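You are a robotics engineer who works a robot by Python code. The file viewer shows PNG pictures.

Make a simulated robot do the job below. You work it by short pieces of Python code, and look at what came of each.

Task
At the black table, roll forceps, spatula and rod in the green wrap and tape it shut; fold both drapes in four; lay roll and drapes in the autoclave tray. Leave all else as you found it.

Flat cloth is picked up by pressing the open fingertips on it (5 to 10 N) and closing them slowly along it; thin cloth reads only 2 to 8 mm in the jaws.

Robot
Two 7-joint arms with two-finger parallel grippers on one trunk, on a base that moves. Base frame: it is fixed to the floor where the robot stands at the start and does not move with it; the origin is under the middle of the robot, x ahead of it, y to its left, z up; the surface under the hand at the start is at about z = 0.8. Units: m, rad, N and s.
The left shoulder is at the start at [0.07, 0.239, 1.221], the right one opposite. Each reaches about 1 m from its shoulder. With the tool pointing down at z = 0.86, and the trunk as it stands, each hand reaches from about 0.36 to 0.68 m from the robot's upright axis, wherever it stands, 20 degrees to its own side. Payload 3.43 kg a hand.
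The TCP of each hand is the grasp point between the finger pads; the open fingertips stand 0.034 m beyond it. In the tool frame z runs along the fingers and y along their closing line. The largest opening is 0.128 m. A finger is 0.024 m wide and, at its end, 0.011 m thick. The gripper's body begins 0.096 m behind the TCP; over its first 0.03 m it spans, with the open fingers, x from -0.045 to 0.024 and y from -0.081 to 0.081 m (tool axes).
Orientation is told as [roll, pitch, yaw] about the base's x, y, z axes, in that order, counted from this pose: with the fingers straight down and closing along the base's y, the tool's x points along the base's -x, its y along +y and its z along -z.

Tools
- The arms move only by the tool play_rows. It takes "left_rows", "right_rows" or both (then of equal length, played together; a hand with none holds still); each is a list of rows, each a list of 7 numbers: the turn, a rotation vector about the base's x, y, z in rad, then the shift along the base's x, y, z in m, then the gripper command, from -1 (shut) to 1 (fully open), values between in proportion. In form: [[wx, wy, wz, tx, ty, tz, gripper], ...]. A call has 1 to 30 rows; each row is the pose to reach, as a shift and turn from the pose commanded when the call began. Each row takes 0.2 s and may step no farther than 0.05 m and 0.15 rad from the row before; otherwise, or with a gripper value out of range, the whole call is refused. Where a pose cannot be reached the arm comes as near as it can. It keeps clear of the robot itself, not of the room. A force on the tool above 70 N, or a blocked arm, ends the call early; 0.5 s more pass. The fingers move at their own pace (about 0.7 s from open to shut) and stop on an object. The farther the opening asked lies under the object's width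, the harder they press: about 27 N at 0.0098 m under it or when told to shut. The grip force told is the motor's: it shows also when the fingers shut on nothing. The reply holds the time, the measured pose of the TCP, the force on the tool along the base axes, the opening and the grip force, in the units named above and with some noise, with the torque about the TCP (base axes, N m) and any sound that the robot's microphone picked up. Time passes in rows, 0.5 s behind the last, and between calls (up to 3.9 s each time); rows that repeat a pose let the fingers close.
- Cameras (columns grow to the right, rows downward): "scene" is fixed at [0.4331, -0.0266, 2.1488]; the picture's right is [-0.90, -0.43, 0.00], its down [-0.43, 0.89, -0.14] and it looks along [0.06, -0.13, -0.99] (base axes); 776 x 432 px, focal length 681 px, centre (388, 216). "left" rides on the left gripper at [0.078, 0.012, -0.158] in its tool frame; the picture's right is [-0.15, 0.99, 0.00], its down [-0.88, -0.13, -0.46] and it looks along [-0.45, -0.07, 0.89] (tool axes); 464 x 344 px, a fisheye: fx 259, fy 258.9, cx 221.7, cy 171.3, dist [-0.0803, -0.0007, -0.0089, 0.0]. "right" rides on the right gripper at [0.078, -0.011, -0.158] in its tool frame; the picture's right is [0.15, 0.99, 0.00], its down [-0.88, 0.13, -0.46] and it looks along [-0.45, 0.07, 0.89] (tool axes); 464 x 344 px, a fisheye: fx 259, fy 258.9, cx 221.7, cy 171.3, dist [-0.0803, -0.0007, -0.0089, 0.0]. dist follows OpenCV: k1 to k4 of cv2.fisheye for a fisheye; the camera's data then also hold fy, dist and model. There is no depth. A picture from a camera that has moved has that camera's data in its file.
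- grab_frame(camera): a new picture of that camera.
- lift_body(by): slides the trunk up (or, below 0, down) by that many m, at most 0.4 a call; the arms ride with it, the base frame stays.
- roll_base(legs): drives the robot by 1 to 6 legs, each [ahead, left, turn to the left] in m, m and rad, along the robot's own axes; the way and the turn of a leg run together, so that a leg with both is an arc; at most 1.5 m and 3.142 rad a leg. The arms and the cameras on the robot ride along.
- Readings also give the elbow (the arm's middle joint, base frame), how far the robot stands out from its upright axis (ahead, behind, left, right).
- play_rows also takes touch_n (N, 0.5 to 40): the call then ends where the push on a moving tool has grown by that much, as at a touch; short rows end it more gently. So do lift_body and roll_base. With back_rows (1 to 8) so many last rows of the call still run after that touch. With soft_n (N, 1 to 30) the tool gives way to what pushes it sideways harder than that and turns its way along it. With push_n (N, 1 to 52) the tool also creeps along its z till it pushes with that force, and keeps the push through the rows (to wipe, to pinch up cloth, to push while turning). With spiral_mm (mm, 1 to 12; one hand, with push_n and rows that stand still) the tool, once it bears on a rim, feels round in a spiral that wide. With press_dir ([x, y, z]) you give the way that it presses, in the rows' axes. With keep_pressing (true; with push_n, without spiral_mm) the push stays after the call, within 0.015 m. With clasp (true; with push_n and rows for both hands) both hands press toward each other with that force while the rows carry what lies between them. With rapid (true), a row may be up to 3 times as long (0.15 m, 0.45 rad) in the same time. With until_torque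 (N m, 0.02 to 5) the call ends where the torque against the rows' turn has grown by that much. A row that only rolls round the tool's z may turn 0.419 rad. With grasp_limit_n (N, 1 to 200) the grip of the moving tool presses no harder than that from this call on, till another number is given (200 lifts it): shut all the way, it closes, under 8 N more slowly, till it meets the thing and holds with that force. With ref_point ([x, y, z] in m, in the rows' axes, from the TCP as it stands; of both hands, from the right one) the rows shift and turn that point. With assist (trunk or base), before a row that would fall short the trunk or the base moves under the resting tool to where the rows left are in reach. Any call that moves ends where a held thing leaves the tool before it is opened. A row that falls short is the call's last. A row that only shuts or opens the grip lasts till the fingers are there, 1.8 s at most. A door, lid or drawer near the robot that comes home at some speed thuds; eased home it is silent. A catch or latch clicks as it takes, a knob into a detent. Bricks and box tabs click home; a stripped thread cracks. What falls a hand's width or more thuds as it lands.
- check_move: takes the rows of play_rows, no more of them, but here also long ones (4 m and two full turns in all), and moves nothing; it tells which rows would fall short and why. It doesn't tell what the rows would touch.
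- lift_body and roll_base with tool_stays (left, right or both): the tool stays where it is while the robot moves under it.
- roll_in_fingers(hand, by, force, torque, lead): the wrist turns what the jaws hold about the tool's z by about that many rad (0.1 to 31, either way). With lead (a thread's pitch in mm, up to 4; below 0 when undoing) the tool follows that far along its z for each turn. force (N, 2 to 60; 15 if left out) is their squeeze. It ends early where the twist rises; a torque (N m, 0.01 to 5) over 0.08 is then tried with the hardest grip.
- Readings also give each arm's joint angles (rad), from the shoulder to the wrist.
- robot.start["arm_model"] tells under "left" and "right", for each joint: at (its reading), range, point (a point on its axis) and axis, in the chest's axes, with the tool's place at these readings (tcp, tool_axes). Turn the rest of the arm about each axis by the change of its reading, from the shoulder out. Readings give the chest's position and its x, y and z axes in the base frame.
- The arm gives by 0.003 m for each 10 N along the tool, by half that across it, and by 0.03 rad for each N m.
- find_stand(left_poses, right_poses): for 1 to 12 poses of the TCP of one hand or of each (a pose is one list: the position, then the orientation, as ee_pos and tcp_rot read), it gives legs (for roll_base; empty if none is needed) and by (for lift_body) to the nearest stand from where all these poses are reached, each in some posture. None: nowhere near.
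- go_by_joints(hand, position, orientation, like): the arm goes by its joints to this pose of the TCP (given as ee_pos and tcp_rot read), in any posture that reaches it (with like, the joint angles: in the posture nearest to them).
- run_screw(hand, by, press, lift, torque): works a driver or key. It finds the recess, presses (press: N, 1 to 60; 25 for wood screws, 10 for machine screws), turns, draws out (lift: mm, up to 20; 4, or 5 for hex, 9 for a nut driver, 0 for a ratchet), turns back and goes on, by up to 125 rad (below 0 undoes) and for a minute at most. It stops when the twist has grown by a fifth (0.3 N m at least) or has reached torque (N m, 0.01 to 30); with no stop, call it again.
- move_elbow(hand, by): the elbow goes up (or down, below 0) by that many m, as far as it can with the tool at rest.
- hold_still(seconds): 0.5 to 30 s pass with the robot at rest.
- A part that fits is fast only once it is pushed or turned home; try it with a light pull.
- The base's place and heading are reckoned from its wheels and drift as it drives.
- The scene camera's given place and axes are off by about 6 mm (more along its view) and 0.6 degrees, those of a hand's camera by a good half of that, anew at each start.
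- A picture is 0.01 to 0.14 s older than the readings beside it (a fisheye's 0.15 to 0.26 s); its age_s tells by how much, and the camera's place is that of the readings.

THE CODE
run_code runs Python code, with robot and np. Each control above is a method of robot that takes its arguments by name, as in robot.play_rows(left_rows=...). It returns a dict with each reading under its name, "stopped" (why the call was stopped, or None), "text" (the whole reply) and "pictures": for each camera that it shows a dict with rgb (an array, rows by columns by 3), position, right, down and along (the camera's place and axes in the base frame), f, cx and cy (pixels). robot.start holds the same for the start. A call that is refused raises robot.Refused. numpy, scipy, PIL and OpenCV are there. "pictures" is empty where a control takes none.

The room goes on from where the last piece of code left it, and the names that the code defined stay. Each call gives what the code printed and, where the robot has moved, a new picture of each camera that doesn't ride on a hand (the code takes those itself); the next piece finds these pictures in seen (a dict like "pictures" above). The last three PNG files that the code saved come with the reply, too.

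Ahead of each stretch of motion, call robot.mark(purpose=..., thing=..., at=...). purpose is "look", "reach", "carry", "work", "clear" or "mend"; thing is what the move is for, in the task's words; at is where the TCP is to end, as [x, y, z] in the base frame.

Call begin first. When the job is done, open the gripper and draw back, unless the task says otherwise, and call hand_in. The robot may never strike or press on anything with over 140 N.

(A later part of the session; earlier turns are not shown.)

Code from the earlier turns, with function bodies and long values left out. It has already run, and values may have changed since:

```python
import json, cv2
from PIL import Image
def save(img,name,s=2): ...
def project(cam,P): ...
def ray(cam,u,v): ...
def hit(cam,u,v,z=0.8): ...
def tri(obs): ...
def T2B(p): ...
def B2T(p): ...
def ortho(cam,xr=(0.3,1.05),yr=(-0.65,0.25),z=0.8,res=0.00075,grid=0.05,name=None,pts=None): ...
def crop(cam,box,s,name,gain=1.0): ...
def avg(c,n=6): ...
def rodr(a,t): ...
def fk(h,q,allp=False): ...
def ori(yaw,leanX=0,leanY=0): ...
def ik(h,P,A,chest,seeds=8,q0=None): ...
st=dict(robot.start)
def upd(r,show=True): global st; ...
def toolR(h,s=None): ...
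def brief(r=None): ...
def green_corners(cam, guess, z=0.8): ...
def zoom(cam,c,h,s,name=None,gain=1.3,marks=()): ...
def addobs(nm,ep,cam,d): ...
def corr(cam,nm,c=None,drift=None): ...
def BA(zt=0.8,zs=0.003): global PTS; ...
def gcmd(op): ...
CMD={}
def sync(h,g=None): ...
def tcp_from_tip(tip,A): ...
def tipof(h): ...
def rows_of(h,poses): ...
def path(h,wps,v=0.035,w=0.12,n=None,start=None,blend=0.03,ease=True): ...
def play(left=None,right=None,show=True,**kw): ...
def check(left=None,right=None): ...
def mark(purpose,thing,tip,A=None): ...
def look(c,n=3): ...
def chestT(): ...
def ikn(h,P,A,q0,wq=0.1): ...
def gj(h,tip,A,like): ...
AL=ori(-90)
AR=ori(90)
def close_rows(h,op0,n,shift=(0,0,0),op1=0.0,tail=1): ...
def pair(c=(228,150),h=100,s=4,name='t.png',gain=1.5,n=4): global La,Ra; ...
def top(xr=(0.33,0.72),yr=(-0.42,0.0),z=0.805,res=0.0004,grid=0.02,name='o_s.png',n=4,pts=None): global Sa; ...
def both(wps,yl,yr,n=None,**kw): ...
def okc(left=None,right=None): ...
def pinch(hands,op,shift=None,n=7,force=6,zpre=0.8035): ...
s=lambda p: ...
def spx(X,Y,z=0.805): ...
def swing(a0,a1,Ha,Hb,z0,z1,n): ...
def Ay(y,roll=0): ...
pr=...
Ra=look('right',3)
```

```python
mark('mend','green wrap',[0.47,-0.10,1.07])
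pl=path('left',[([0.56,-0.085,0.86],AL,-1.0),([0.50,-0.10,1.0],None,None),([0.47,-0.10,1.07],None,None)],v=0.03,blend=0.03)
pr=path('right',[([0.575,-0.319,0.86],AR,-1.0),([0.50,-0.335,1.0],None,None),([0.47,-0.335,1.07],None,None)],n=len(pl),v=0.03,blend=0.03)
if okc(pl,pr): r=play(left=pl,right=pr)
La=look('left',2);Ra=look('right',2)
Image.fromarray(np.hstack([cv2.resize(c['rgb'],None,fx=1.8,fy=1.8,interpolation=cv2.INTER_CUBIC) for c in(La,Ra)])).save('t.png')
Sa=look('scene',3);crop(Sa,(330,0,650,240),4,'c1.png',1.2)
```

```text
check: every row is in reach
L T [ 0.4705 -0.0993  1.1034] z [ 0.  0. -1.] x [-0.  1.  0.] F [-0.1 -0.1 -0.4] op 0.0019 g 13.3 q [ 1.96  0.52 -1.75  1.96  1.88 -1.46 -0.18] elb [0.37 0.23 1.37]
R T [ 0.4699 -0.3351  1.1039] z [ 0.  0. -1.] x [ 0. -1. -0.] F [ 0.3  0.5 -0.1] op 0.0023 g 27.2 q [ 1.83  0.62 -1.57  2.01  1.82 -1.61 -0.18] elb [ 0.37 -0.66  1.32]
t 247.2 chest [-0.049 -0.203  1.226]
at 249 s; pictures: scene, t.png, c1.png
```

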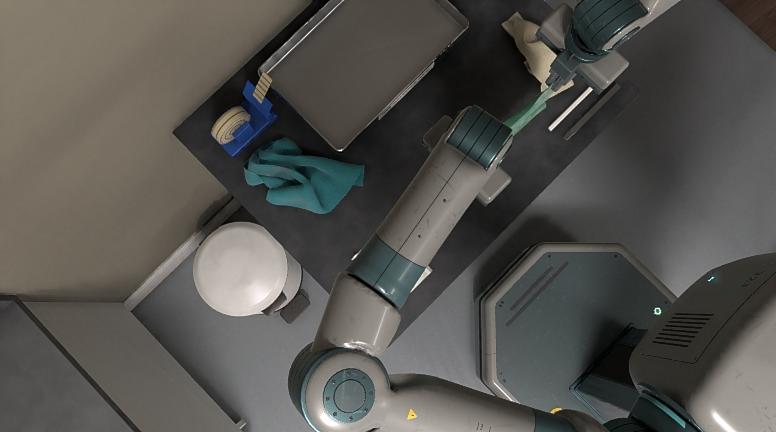

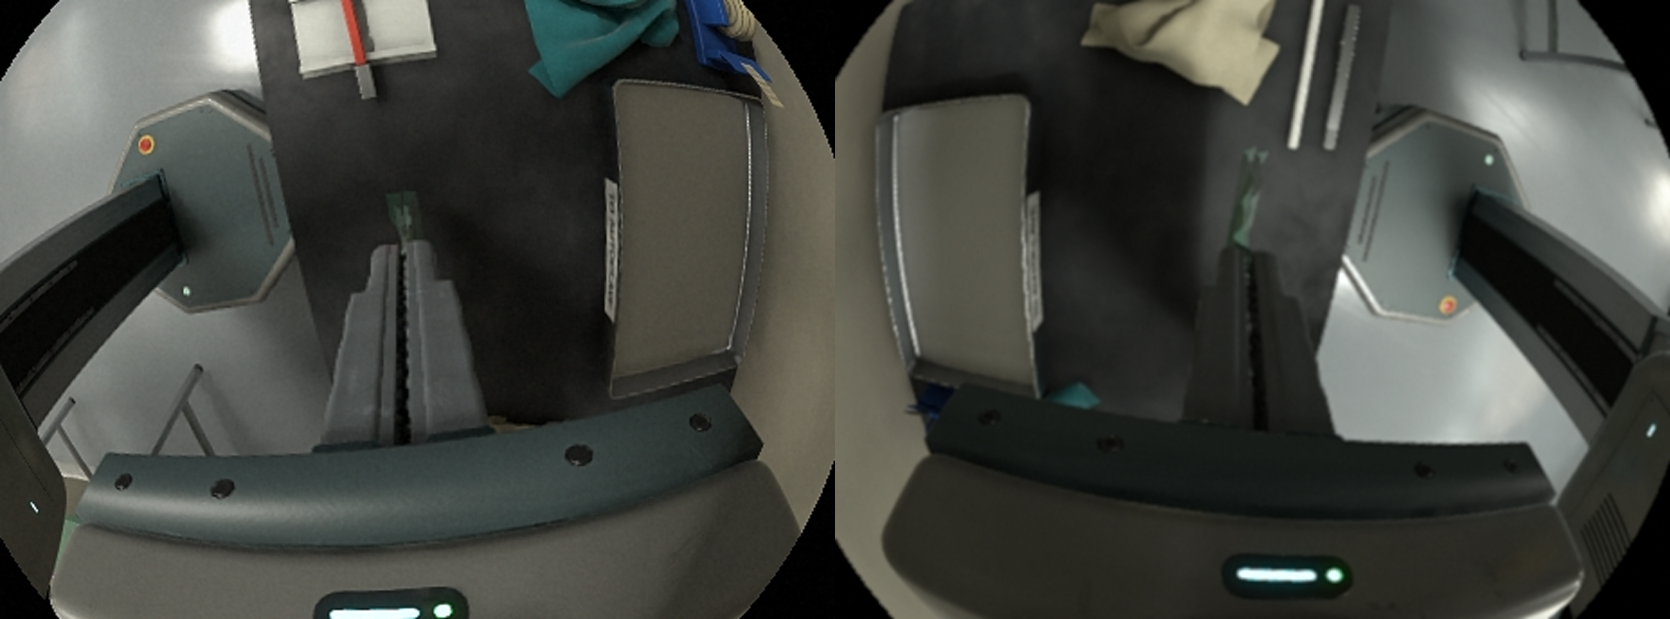

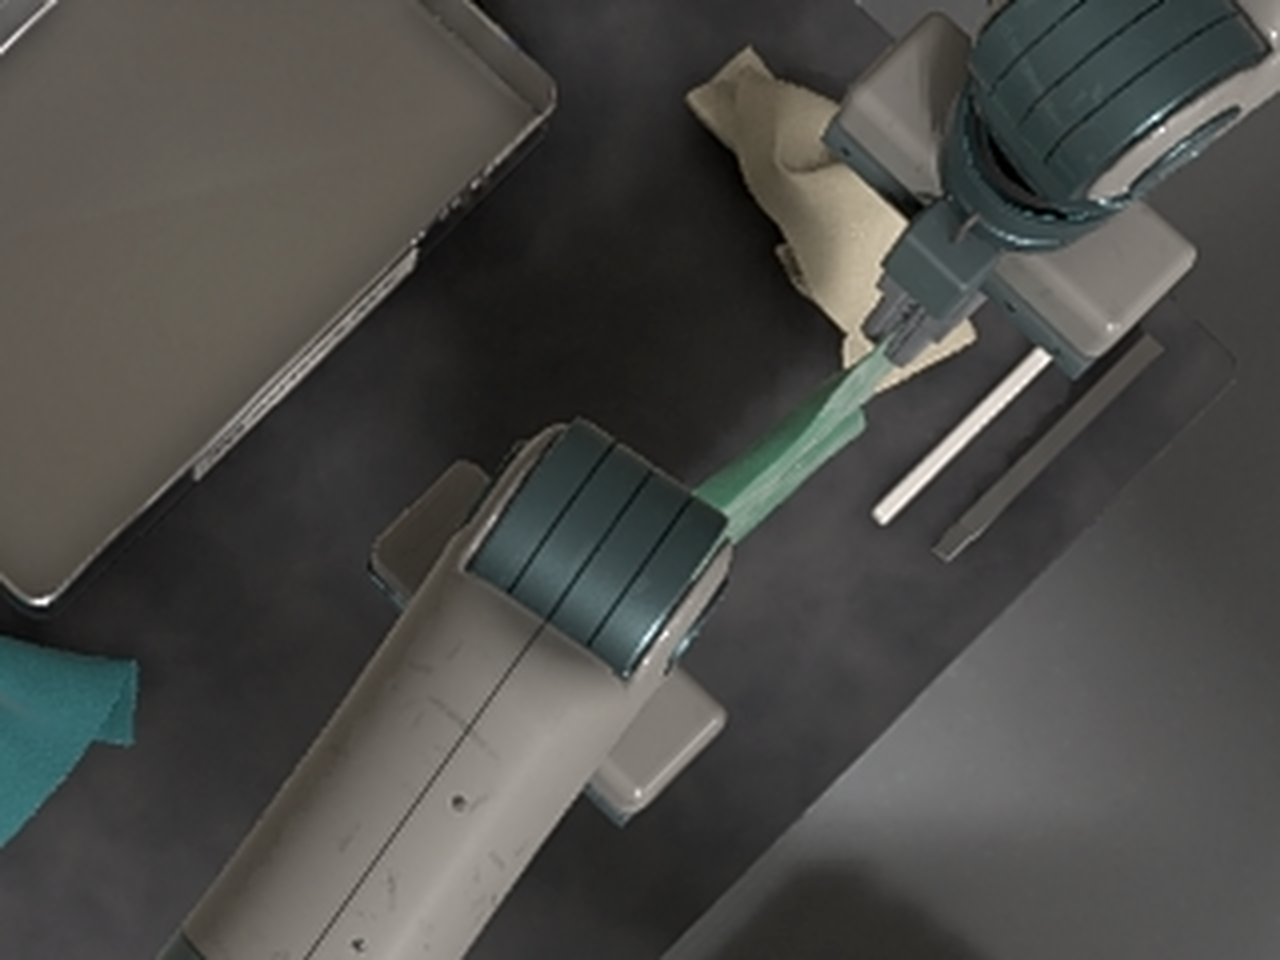

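```python
La=look('left',6);Ra=look('right',6);Sa=look('scene',4)
Image.fromarray(np.hstack([zoom(La,(224,120),30,12,gain=2),zoom(Ra,(232,105),30,12,gain=1.8)])).save('t.png')
for a in((229,84),(238,84)):
    p,e=tri([(Ra,*a),(Sa,545.5,104)]);print(B2T(p).round(3),e)
```

```text
[ 0.465 -0.367  0.889] [array([3., 0.]), array([-1.9, -1.3])]
[ 0.459 -0.368  0.89 ] [array([-1.5,  0.1]), array([1. , 0.6])]
at 249 s; pictures: t.png
```

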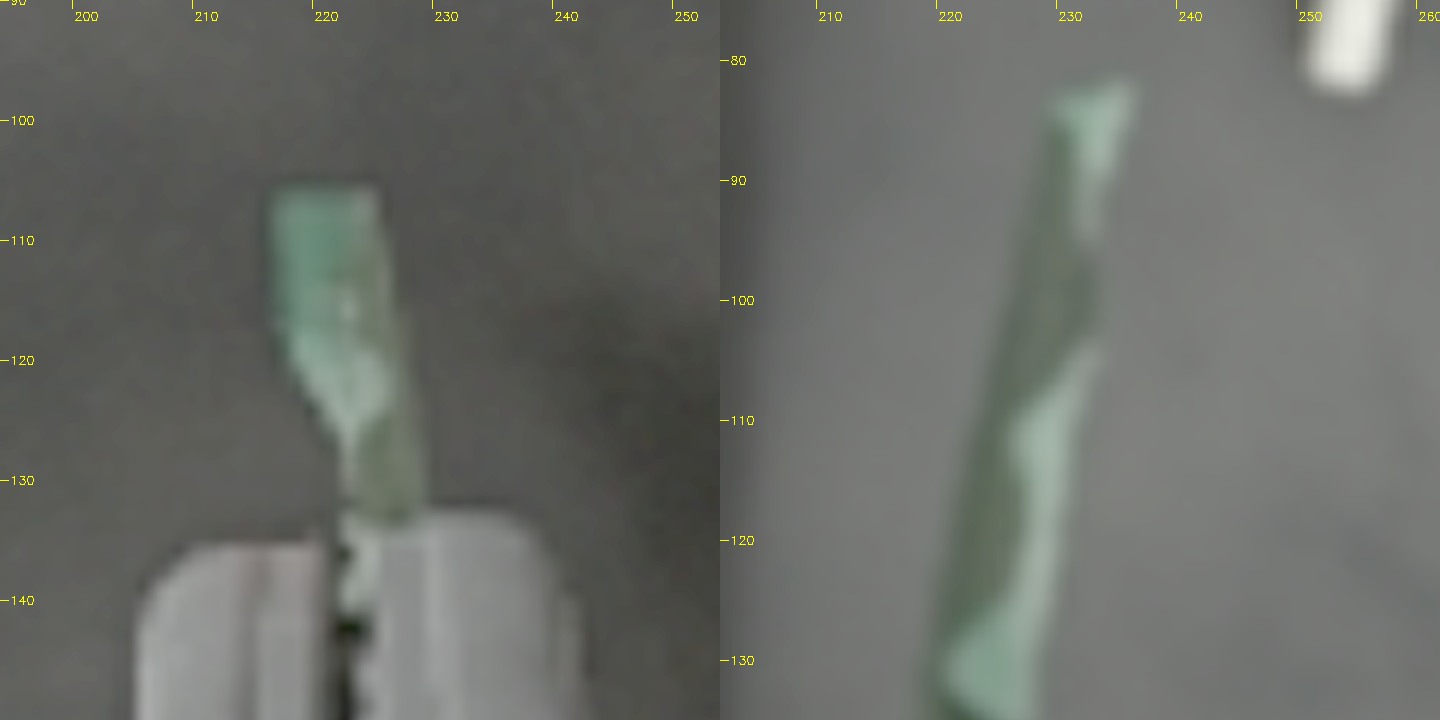

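```python
mark('mend','green wrap',[0.62,-0.10,0.808])
def both2(wps,yl,yr,Al=None,Ar=None,**kw):
    Al=AL if Al is None else Al;Ar=AR if Ar is None else Ar
    pl=path('left',[([x,yl,z],Al,g) for x,z,g in wps],**kw);kw=dict(kw);kw['n']=len(pl)
    pr=path('right',[([x,yr,z],Ar,g) for x,z,g in wps],**kw)
    return pl,pr
pl,pr=both2([(0.385,1.05,-1.0),(0.39,1.015,None),(0.50,0.91,None),(0.585,0.83,None),(0.622,0.808,None)],-0.099,-0.336,v=0.02,blend=0.015)
if okc(pl,pr): r=play(left=pl,right=pr)
pair(c=(228,150),h=100,s=4,n=3);top(xr=(0.34,0.68),yr=(-0.42,-0.02),res=0.00035,n=3)
```

```text
check: every row is in reach
L T [ 0.622  -0.0993  0.8421] z [-0.  0. -1.] x [0. 1. 0.] F [-0.5  0.2  0.3] op 0.0019 g 12.7 q [ 1.53  0.34 -1.92  1.38  1.6  -1.21 -0.54] elb [0.43 0.15 1.2 ]
R T [ 0.6219 -0.3364  0.8418] z [-0.  0. -1.] x [ 0. -1. -0.] F [-0.2  0.3  0.1] op 0.0023 g 27.2 q [ 1.44  0.45 -1.76  1.42  1.49 -1.31 -0.57] elb [ 0.42 -0.59  1.17]
t 255.4 chest [-0.048 -0.203  1.227]
at 255 s; pictures: scene, t.png, o_s.png
```

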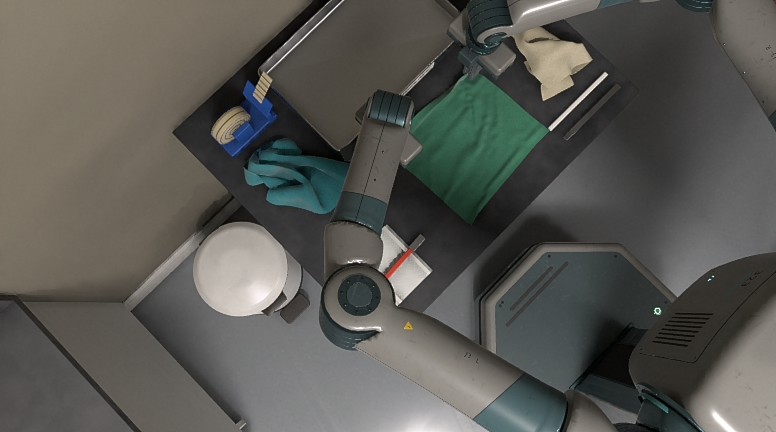

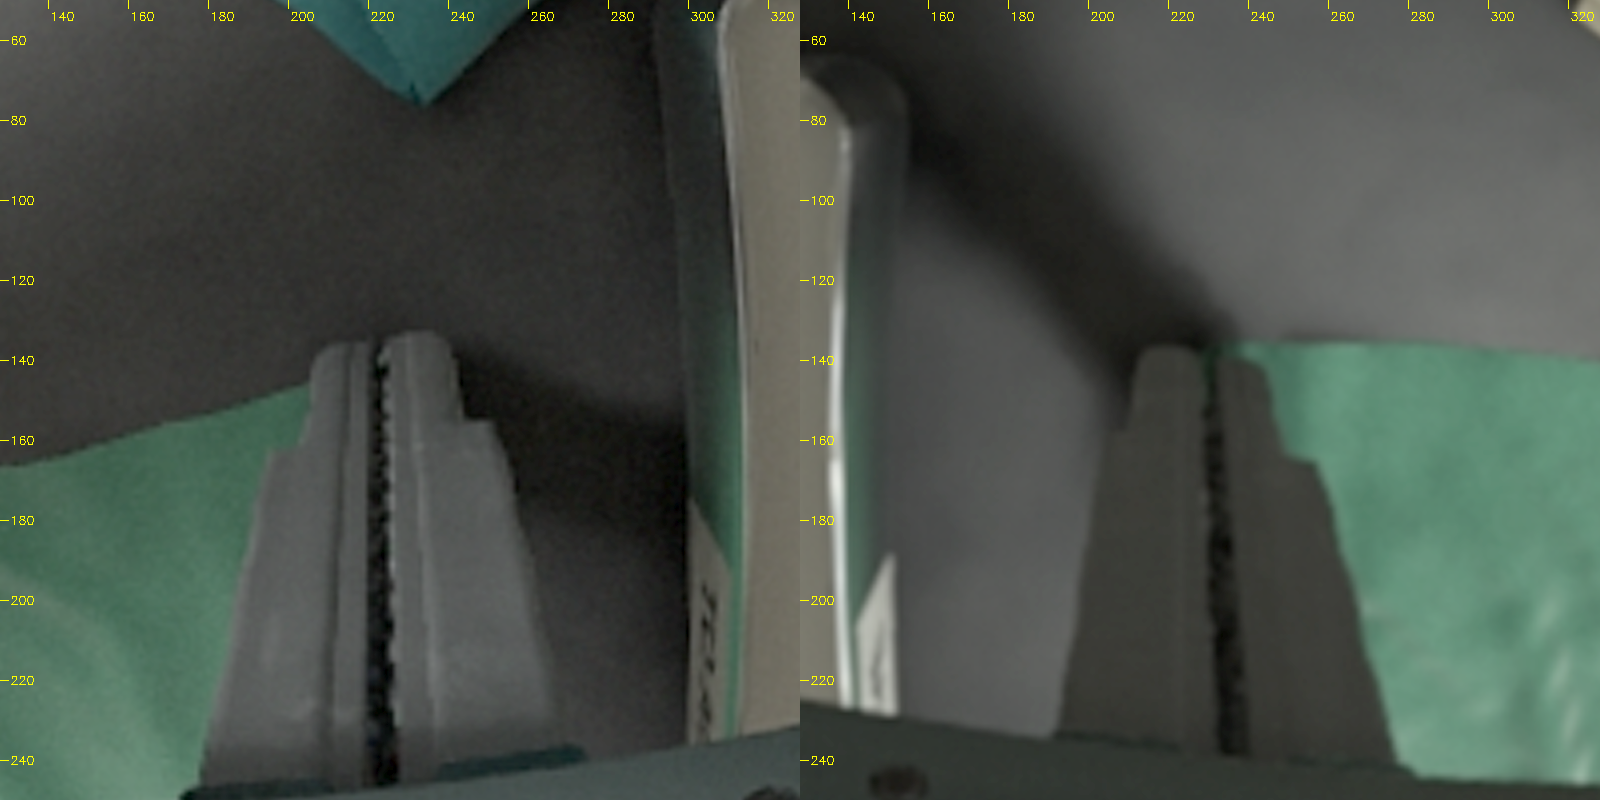

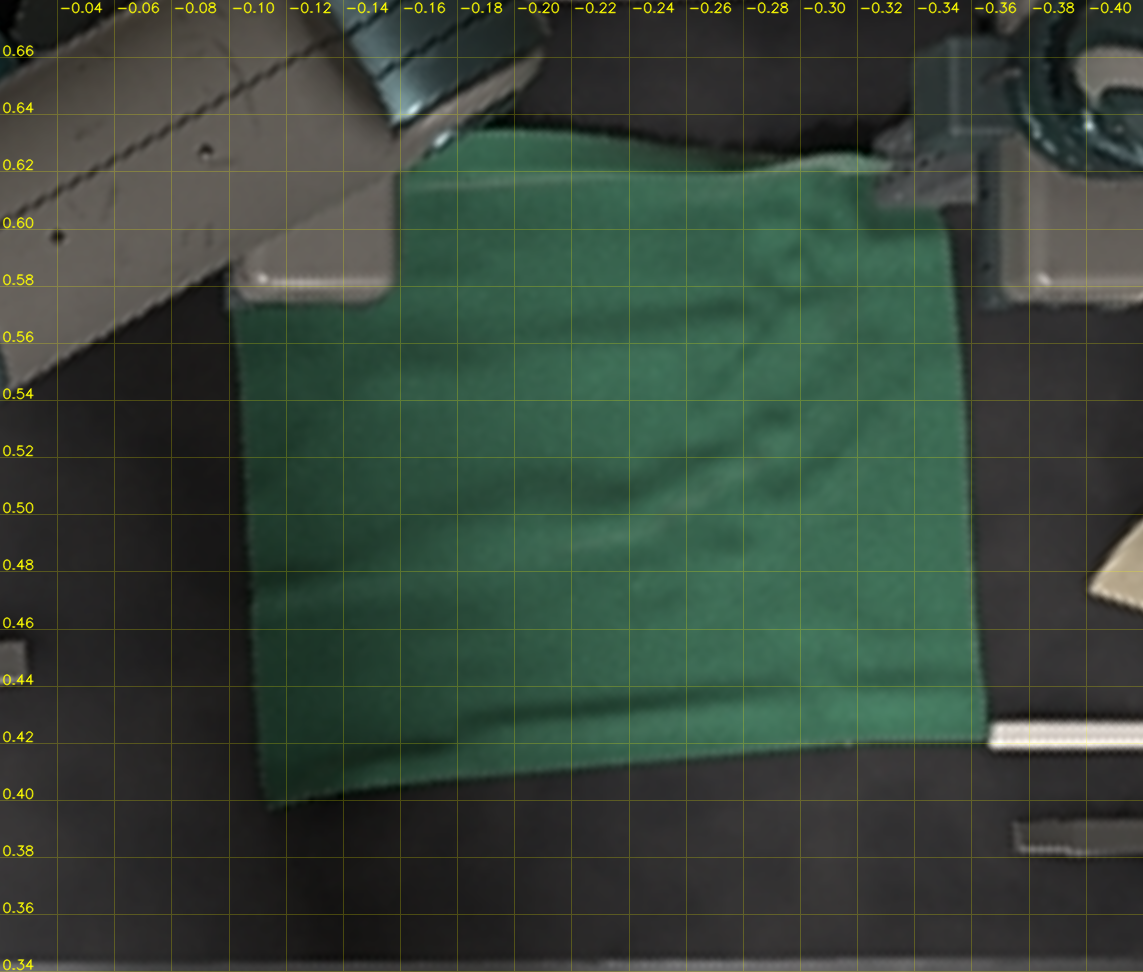

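```python
mark('mend','green wrap',[0.652,-0.088,0.807])
pl=path('left',[([0.652,-0.089,0.807],AL,-1.0)],n=6,blend=0);pr=path('right',[([0.634,-0.325,0.807],AR,-1.0)],n=6,blend=0)
for k in(1,2):
    op=0.008*k
    pl.append((tcp_from_tip([0.652-op/2,-0.089,0.808],AL),AL,gcmd(op)));pr.append((tcp_from_tip([0.634-op/4,-0.325,0.808],AR),AR,gcmd(op)))
r=play(left=pl,right=pr,show=False)
mark('reach','rod',[0.423,-0.452,0.835])
pl=path('left',[([0.643,-0.089,0.865],AL,None),([0.445,0.052,0.87],AL,gcmd(0.03)),([0.442,0.052,0.845],AL,None)],v=0.03,blend=0.02)
pr=path('right',[([0.63,-0.325,0.865],AR,None),([0.423,-0.452,0.87],AR,gcmd(0.024)),([0.423,-0.452,0.835],AR,None)],n=len(pl),v=0.03,blend=0.02)
if okc(pl,pr): r=play(left=pl,right=pr)
La=look('left',3);Ra=look('right',3)
a=ortho(La,(0.38,0.50),(-0.06,0.16),0.82,0.0003,grid=0.01);b=ortho(Ra,(0.36,0.48),(-0.56,-0.34),0.806,0.0003,grid=0.01)
Image.fromarray(np.vstack([a[:,:730],b[:,:730]])).save('t.png')
top(xr=(0.34,0.70),yr=(-0.42,-0.02),res=0.00035,z=0.802,n=5)
```

```text
check: every row is in reach
L T [0.4416 0.0527 0.879 ] z [ 0.  0. -1.] x [0. 1. 0.] F [0.6 0.4 0.3] op 0.0304 g 0.1 q [ 1.66  0.85 -2.02  2.12  1.41 -1.22 -0.29] elb [0.32 0.34 1.24]
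R T [ 0.4224 -0.4521  0.8694] z [-0.  0. -1.] x [ 0. -1. -0.] F [0.1 0.5 0.4] op 0.0247 g 0.0 q [ 1.47  0.92 -1.81  2.18  1.33 -1.34 -0.26] elb [ 0.3  -0.76  1.19]
t 260.9 chest [-0.049 -0.202  1.226]
at 261 s; pictures: scene, t.png, o_s.png
```

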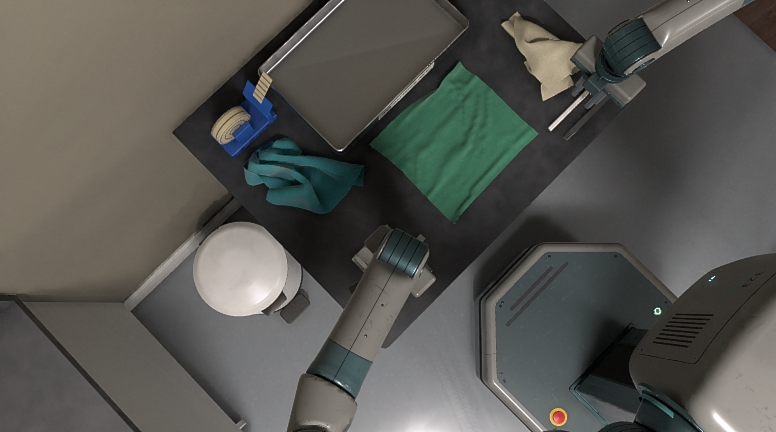

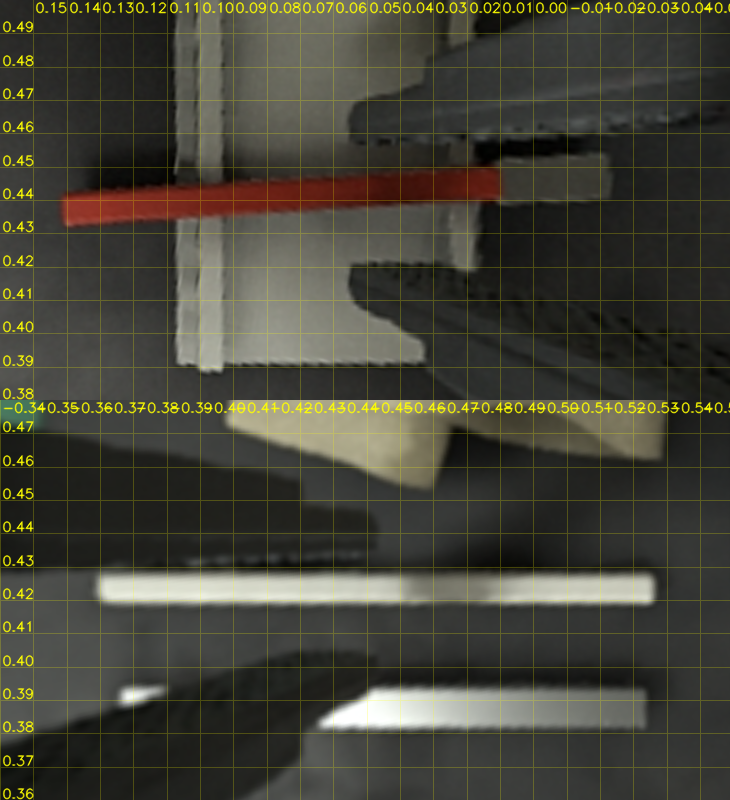

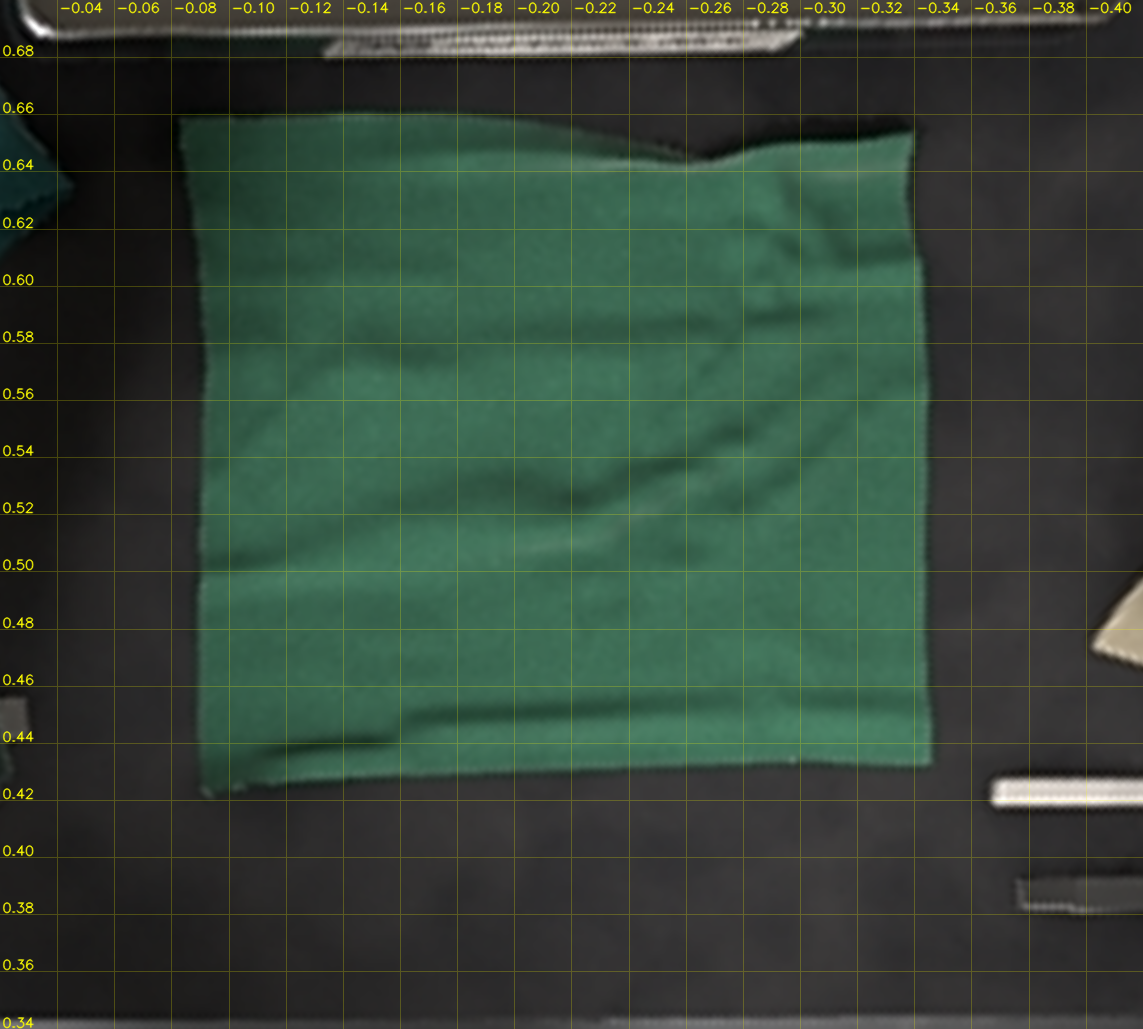

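```python
mark('reach','rod',[0.4235,-0.452,0.803])
Asp=ori(-86.6)
pl=path('left',[([0.4422,0.056,0.8148],Asp,gcmd(0.026))],v=0.008,blend=0)
pr=path('right',[([0.4235,-0.452,0.8025],AR,gcmd(0.022))],n=len(pl),blend=0)
pl+=[pl[-1],(pl[-1][0],Asp,-1.0)];pr+=[pr[-1],(pr[-1][0],AR,-1.0)]
r=play(left=pl,right=pr)
mark('carry','rod',[0.468,-0.2165,0.805])
pr=path('right',[([0.4235,-0.452,0.85],AR,-1.0),([0.468,-0.2165,0.85],None,None),([0.468,-0.2165,0.810],None,None)],v=0.03,blend=0.022)
pr+=path('right',[([0.468,-0.2165,0.8048],None,None)],n=3,ease=False,blend=0,start=s(pr))
pl=path('left',[([0.4422,0.056,0.865],Asp,-1.0),([0.491,0.03,0.865],AL,None)],n=len(pr),v=0.03,blend=0.015)
if okc(pl,pr) and min(st['left_opening'],st['right_opening'])>0.006: r=play(left=pl,right=pr)
Ra=look('right',3);save(Ra['rgb'],'r.png',2)
```

```text
L T [0.442  0.0569 0.8486] z [-0. -0. -1.] x [-0.06  1.   -0.  ] F [ 0.4 -0.2  0.6] op 0.0087 g 27.3 q [ 1.59  0.85 -2.03  2.09  1.35 -1.18 -0.24] elb [0.32 0.34 1.22]
R T [ 0.4228 -0.4524  0.8361] z [-0. -0. -1.] x [ 0. -1. -0.] F [0.3 0.4 0.5] op 0.008 g 27.1 q [ 1.41  0.9  -1.83  2.15  1.26 -1.31 -0.26] elb [ 0.31 -0.76  1.17]
t 262.9 chest [-0.049 -0.202  1.226]
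check: every row is in reach
L T [0.4912 0.0315 0.8989] z [ 0.    0.01 -1.  ] x [-0.  1.  0.] F [-0.2  0.3  0. ] op 0.0087 g 26.4 q [ 1.68  0.76 -1.97  1.98  1.5  -1.24 -0.36] elb [0.34 0.31 1.25]
R T [ 0.468  -0.216   0.8382] z [ 0.  0. -1.] x [ 0. -1. -0.] F [-0.2  0.5  0.1] op 0.008 g 27.2 q [ 1.4   0.33 -1.77  1.84  1.34 -1.37 -0.01] elb [ 0.43 -0.55  1.15]
t 267.3 chest [-0.049 -0.201  1.226]
at 267 s; pictures: scene, r.png
```

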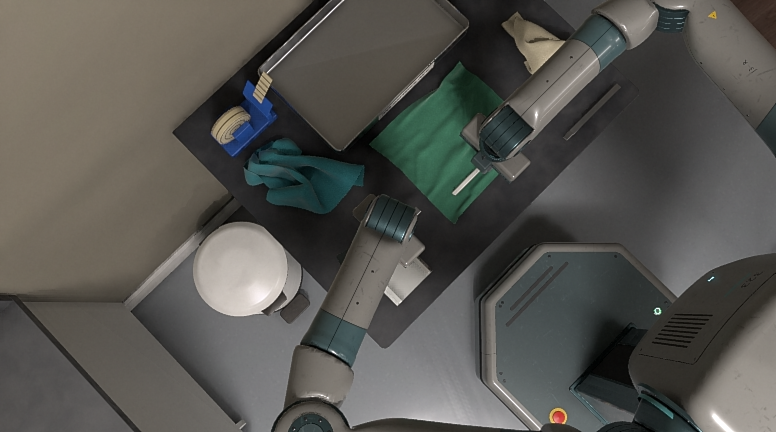

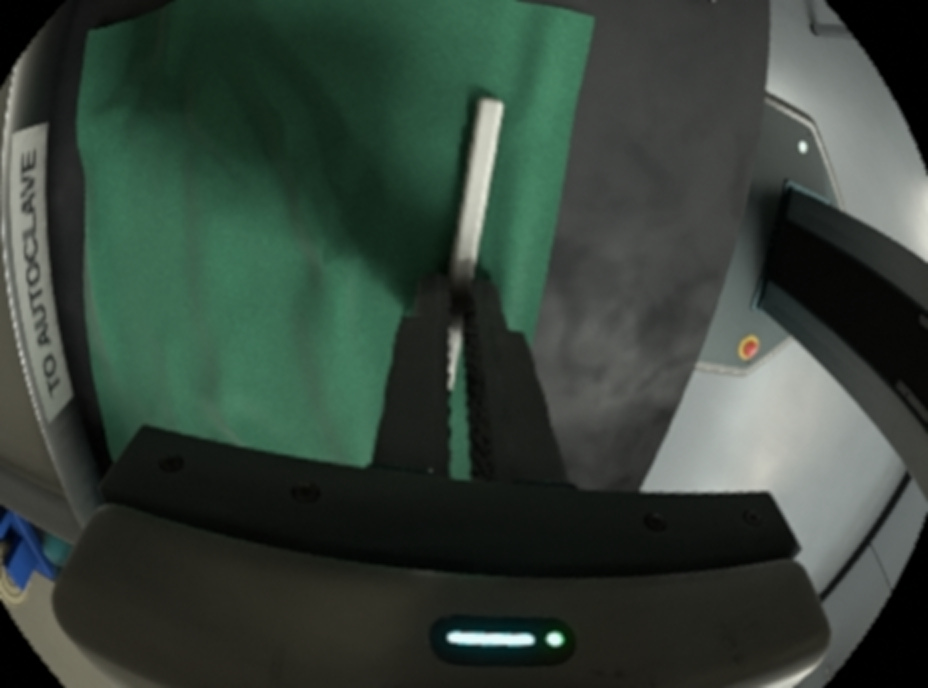

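```python
mark('carry','spatula',[0.4915,-0.2175,0.804])
g=gcmd(0.015)
pr=[(tcp_from_tip([0.468,-0.2165,0.805],AR),AR,g)]*2
pr+=path('right',[([0.468,-0.2165,0.855],AR,g),([0.3875,-0.455,0.86],AR,gcmd(0.026)),([0.3875,-0.455,0.8065],None,None)],n=19,v=0.03,blend=0.022,start=s(pr))
pl=[(CMD['left']['p'],AL,-1.0)]*6
pl+=path('left',[([0.4915,-0.2175,0.862],AL,-1.0),([0.4915,-0.2175,0.812],None,None)],n=15,v=0.03,blend=0.022)
pl+=path('left',[([0.4915,-0.2175,0.8042],None,None)],n=3,ease=False,blend=0,start=s(pl))
pr+=[pr[-1],(pr[-1][0],AR,gcmd(0.013)),(pr[-1][0],AR,-1.0)]
if okc(pl,pr): r=play(left=pl,right=pr)
pair(c=(228,150),h=130,s=3,n=3)
```

```text
check: every row is in reach
L T [ 0.4914 -0.2171  0.8385] z [ 0.  0. -1.] x [0. 1. 0.] F [ 0.2 -0.2 -0.2] op 0.0087 g 26.6 q [ 1.53  0.2  -1.93  1.7   1.47 -1.21 -0.05] elb [0.44 0.09 1.2 ]
R T [ 0.3878 -0.4552  0.84  ] z [-0.  0. -1.] x [ 0. -1. -0.] F [0.3 0.2 0.3] op 0.0099 g 26.6 q [ 1.41  0.94 -1.86  2.26  1.23 -1.31 -0.19] elb [ 0.29 -0.77  1.17]
t 273.6 chest [-0.049 -0.204  1.226]
at 274 s; pictures: scene, t.png
```

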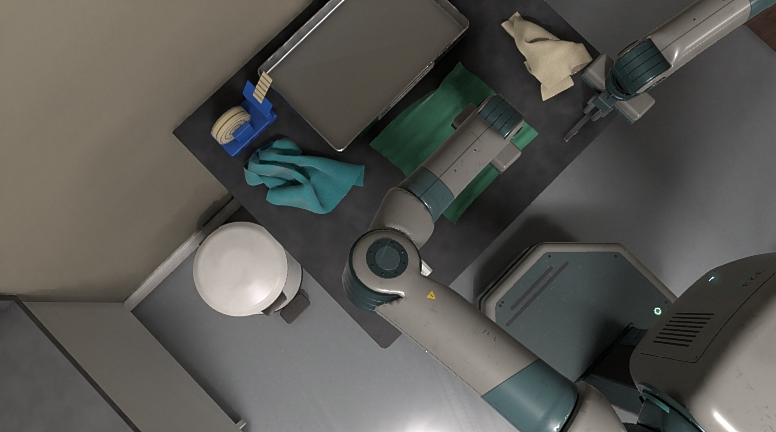

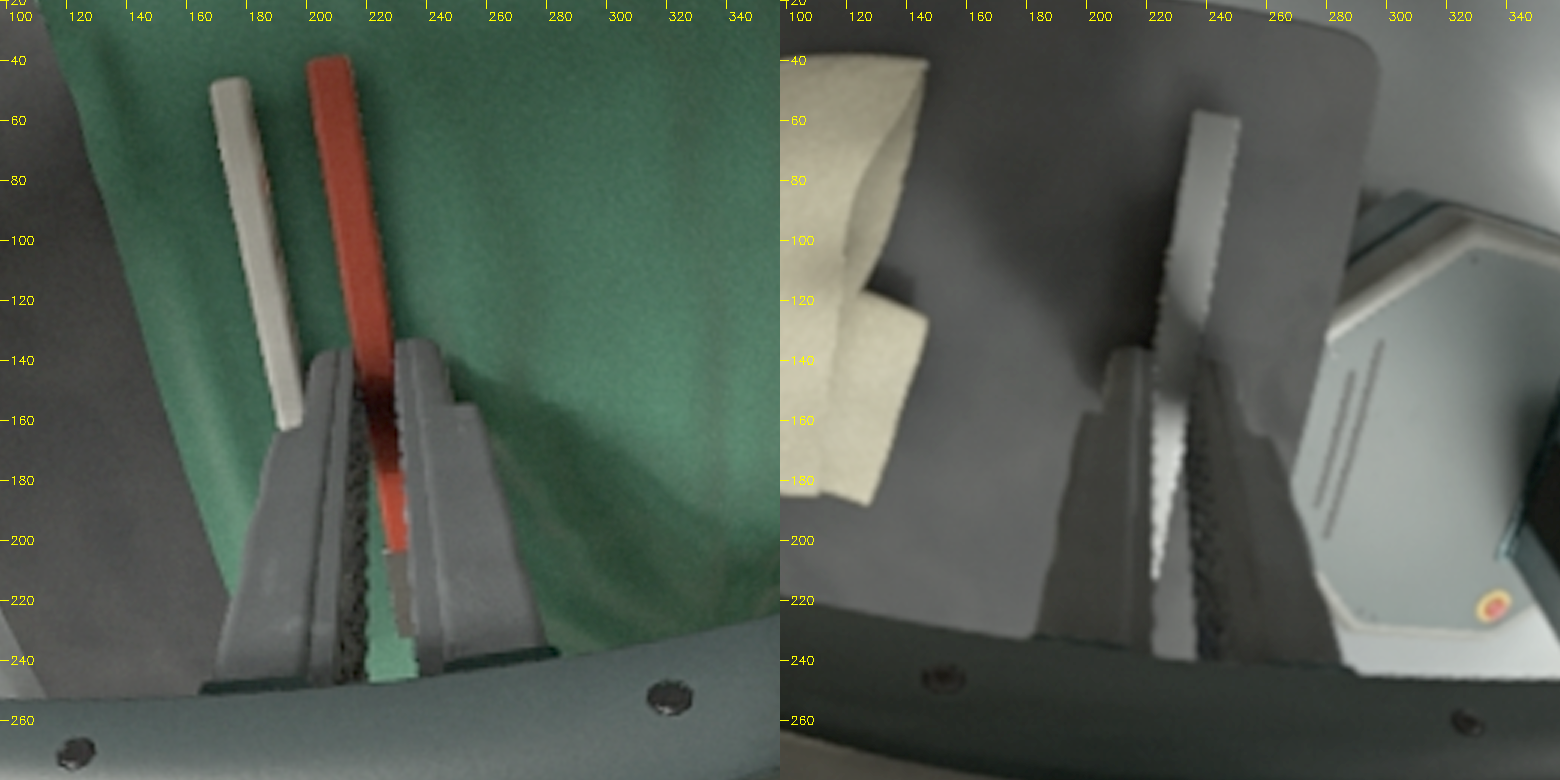

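```python
mark('carry','forceps',[0.479,-0.218,0.813])
g=gcmd(0.0138)
pl=[(tcp_from_tip([0.4922,-0.2175,0.8045],AL),AL,g)]*2
pl+=path('left',[([0.4922,-0.2175,0.83],AL,g),([0.47,-0.12,0.86],ori(-60),gcmd(0.022)),([0.425,-0.045,0.85],ori(-10),None)],n=17,v=0.03,blend=0.012,start=s(pl))
pr=path('right',[([0.3875,-0.455,0.86],AR,-1.0),([0.42,-0.40,0.86],None,None)],n=8,v=0.03,blend=0.015)
pr+=path('right',[([0.479,-0.218,0.86],AR,-1.0),([0.479,-0.218,0.822],None,None)],n=13,v=0.03,blend=0.02,start=s(pr))
if okc(pl,pr): r=play(left=pl,right=pr)
Ra=look('right',4);zoom(Ra,(228,140),100,6,'r.png',gain=1.3)
La=look('left',4);ortho(La,(0.39,0.53),(-0.22,-0.04),0.804,0.0002,grid=0.01,name='l.png');
```

```text
check: every row is in reach
L T [ 0.4254 -0.0444  0.8843] z [-0. -0. -1.] x [-0.99  0.17  0.  ] F [0.1 0.3 0.2] op 0.0198 g 0.0 q [ 1.62  0.64 -1.95  2.15  1.4  -1.26  1.35] elb [0.37 0.27 1.23]
R T [ 0.4786 -0.2183  0.8561] z [-0.  0. -1.] x [ 0. -1. -0.] F [-0.1  0.6  0.2] op 0.0099 g 27.1 q [ 1.44  0.33 -1.76  1.83  1.38 -1.38 -0.04] elb [ 0.43 -0.55  1.16]
t 279.0 chest [-0.049 -0.202  1.226]
at 279 s; pictures: scene, r.png, l.png
```

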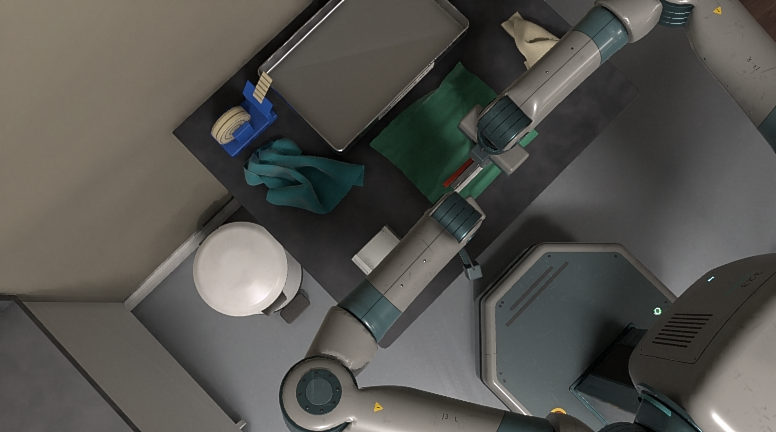

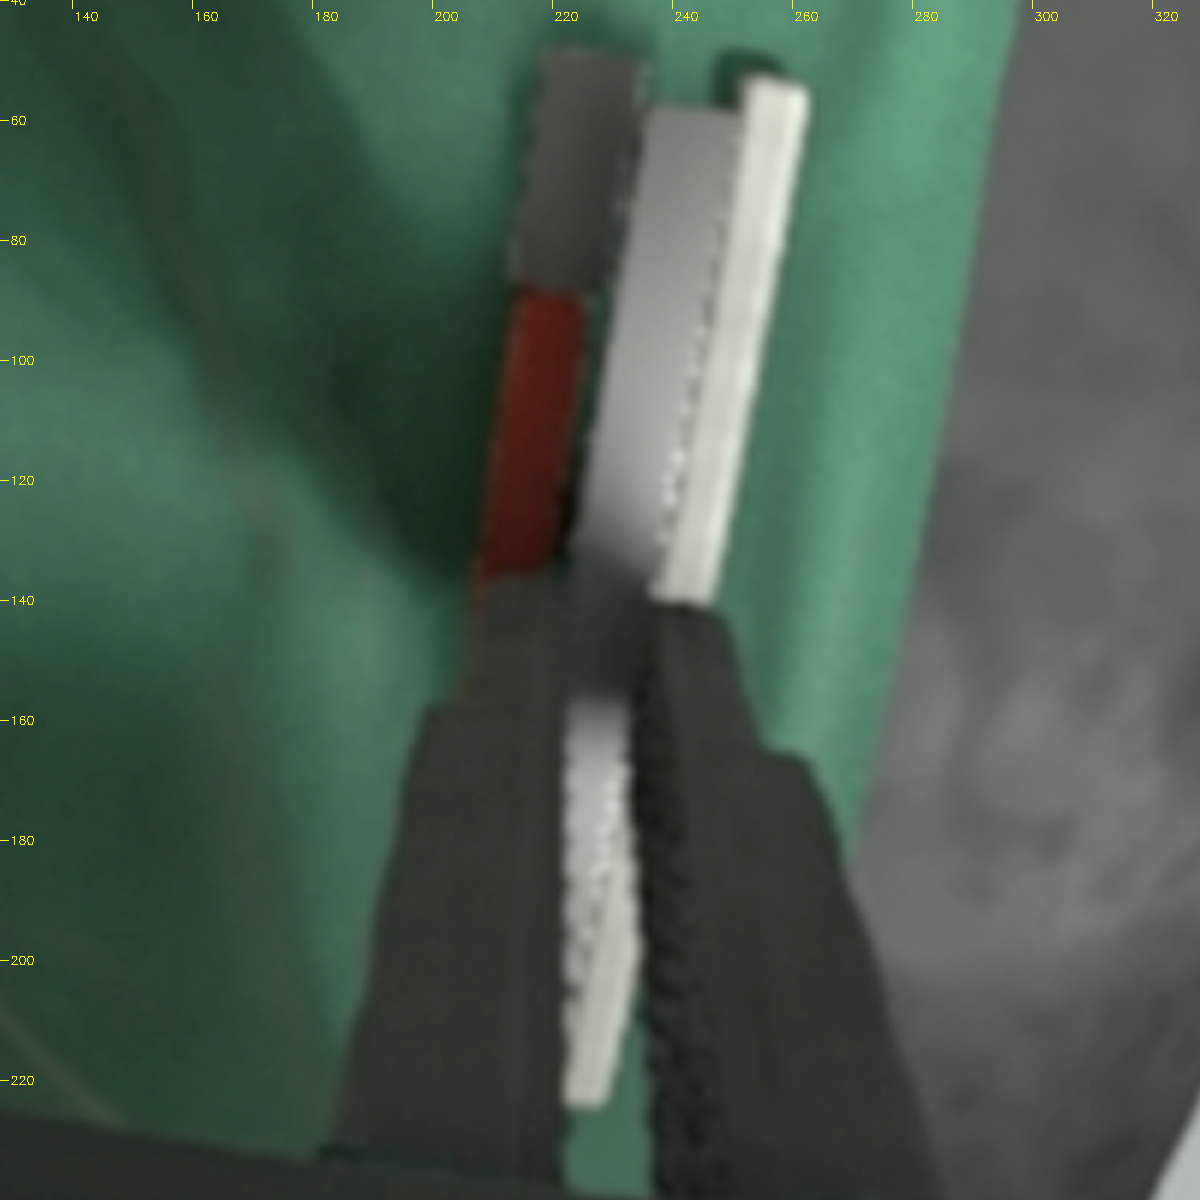

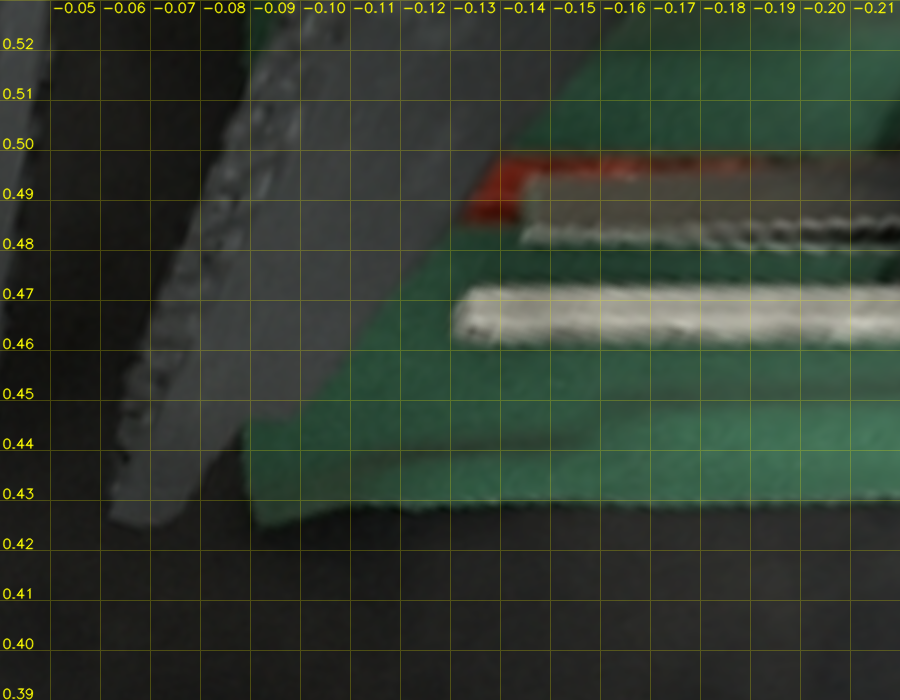

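```python
A0=ori(0)
pr=path('right',[([0.4792,-0.218,0.8128],AR,-1.0)],n=4,blend=0)
g=gcmd(0.017)
pr+=[(pr[-1][0],AR,g)]*2
r=play(right=pr,show=False);print(st['right_contact_force'])
mark('reach','green wrap',[0.434,-0.33,0.81])
pr=path('right',[([0.4792,-0.218,0.84],AR,g),([0.45,-0.30,0.85],ori(45),gcmd(0.022)),([0.434,-0.330,0.835],A0,None),([0.434,-0.330,0.812],A0,None)],v=0.025,blend=0.01)
pl=[(CMD['left']['p'],CMD['left']['A'],CMD['left']['g'])]*6
pl+=path('left',[([0.428,-0.105,0.84],A0,gcmd(0.022)),([0.428,-0.105,0.812],A0,None)],n=len(pr)-6,v=0.025,blend=0.01)
if okc(pl,pr): r=play(left=pl,right=pr)
pair(c=(228,150),h=130,s=3,n=3);top(xr=(0.34,0.70),yr=(-0.42,-0.02),res=0.00035,z=0.806,n=4)
```

```text
[0.0, 0.5, 0.6]
check: every row is in reach
L T [ 0.4282 -0.105   0.8462] z [-0.01  0.   -1.  ] x [-1.    0.    0.01] F [ 0.3 -0.1  1.1] op 0.0198 g 0.0 q [ 1.53  0.48 -1.94  2.06  1.35 -1.25  1.6 ] elb [0.41 0.21 1.2 ]
R T [ 0.434  -0.331   0.8458] z [ 0.  0. -1.] x [-1.   -0.01 -0.  ] F [0.2 0.4 0.8] op 0.0198 g 0.1 q [ 1.34  0.62 -1.7   2.09  1.27 -1.44  1.5 ] elb [ 0.38 -0.66  1.14]
t 285.0 chest [-0.049 -0.203  1.226]
at 285 s; pictures: scene, t.png, o_s.png
```

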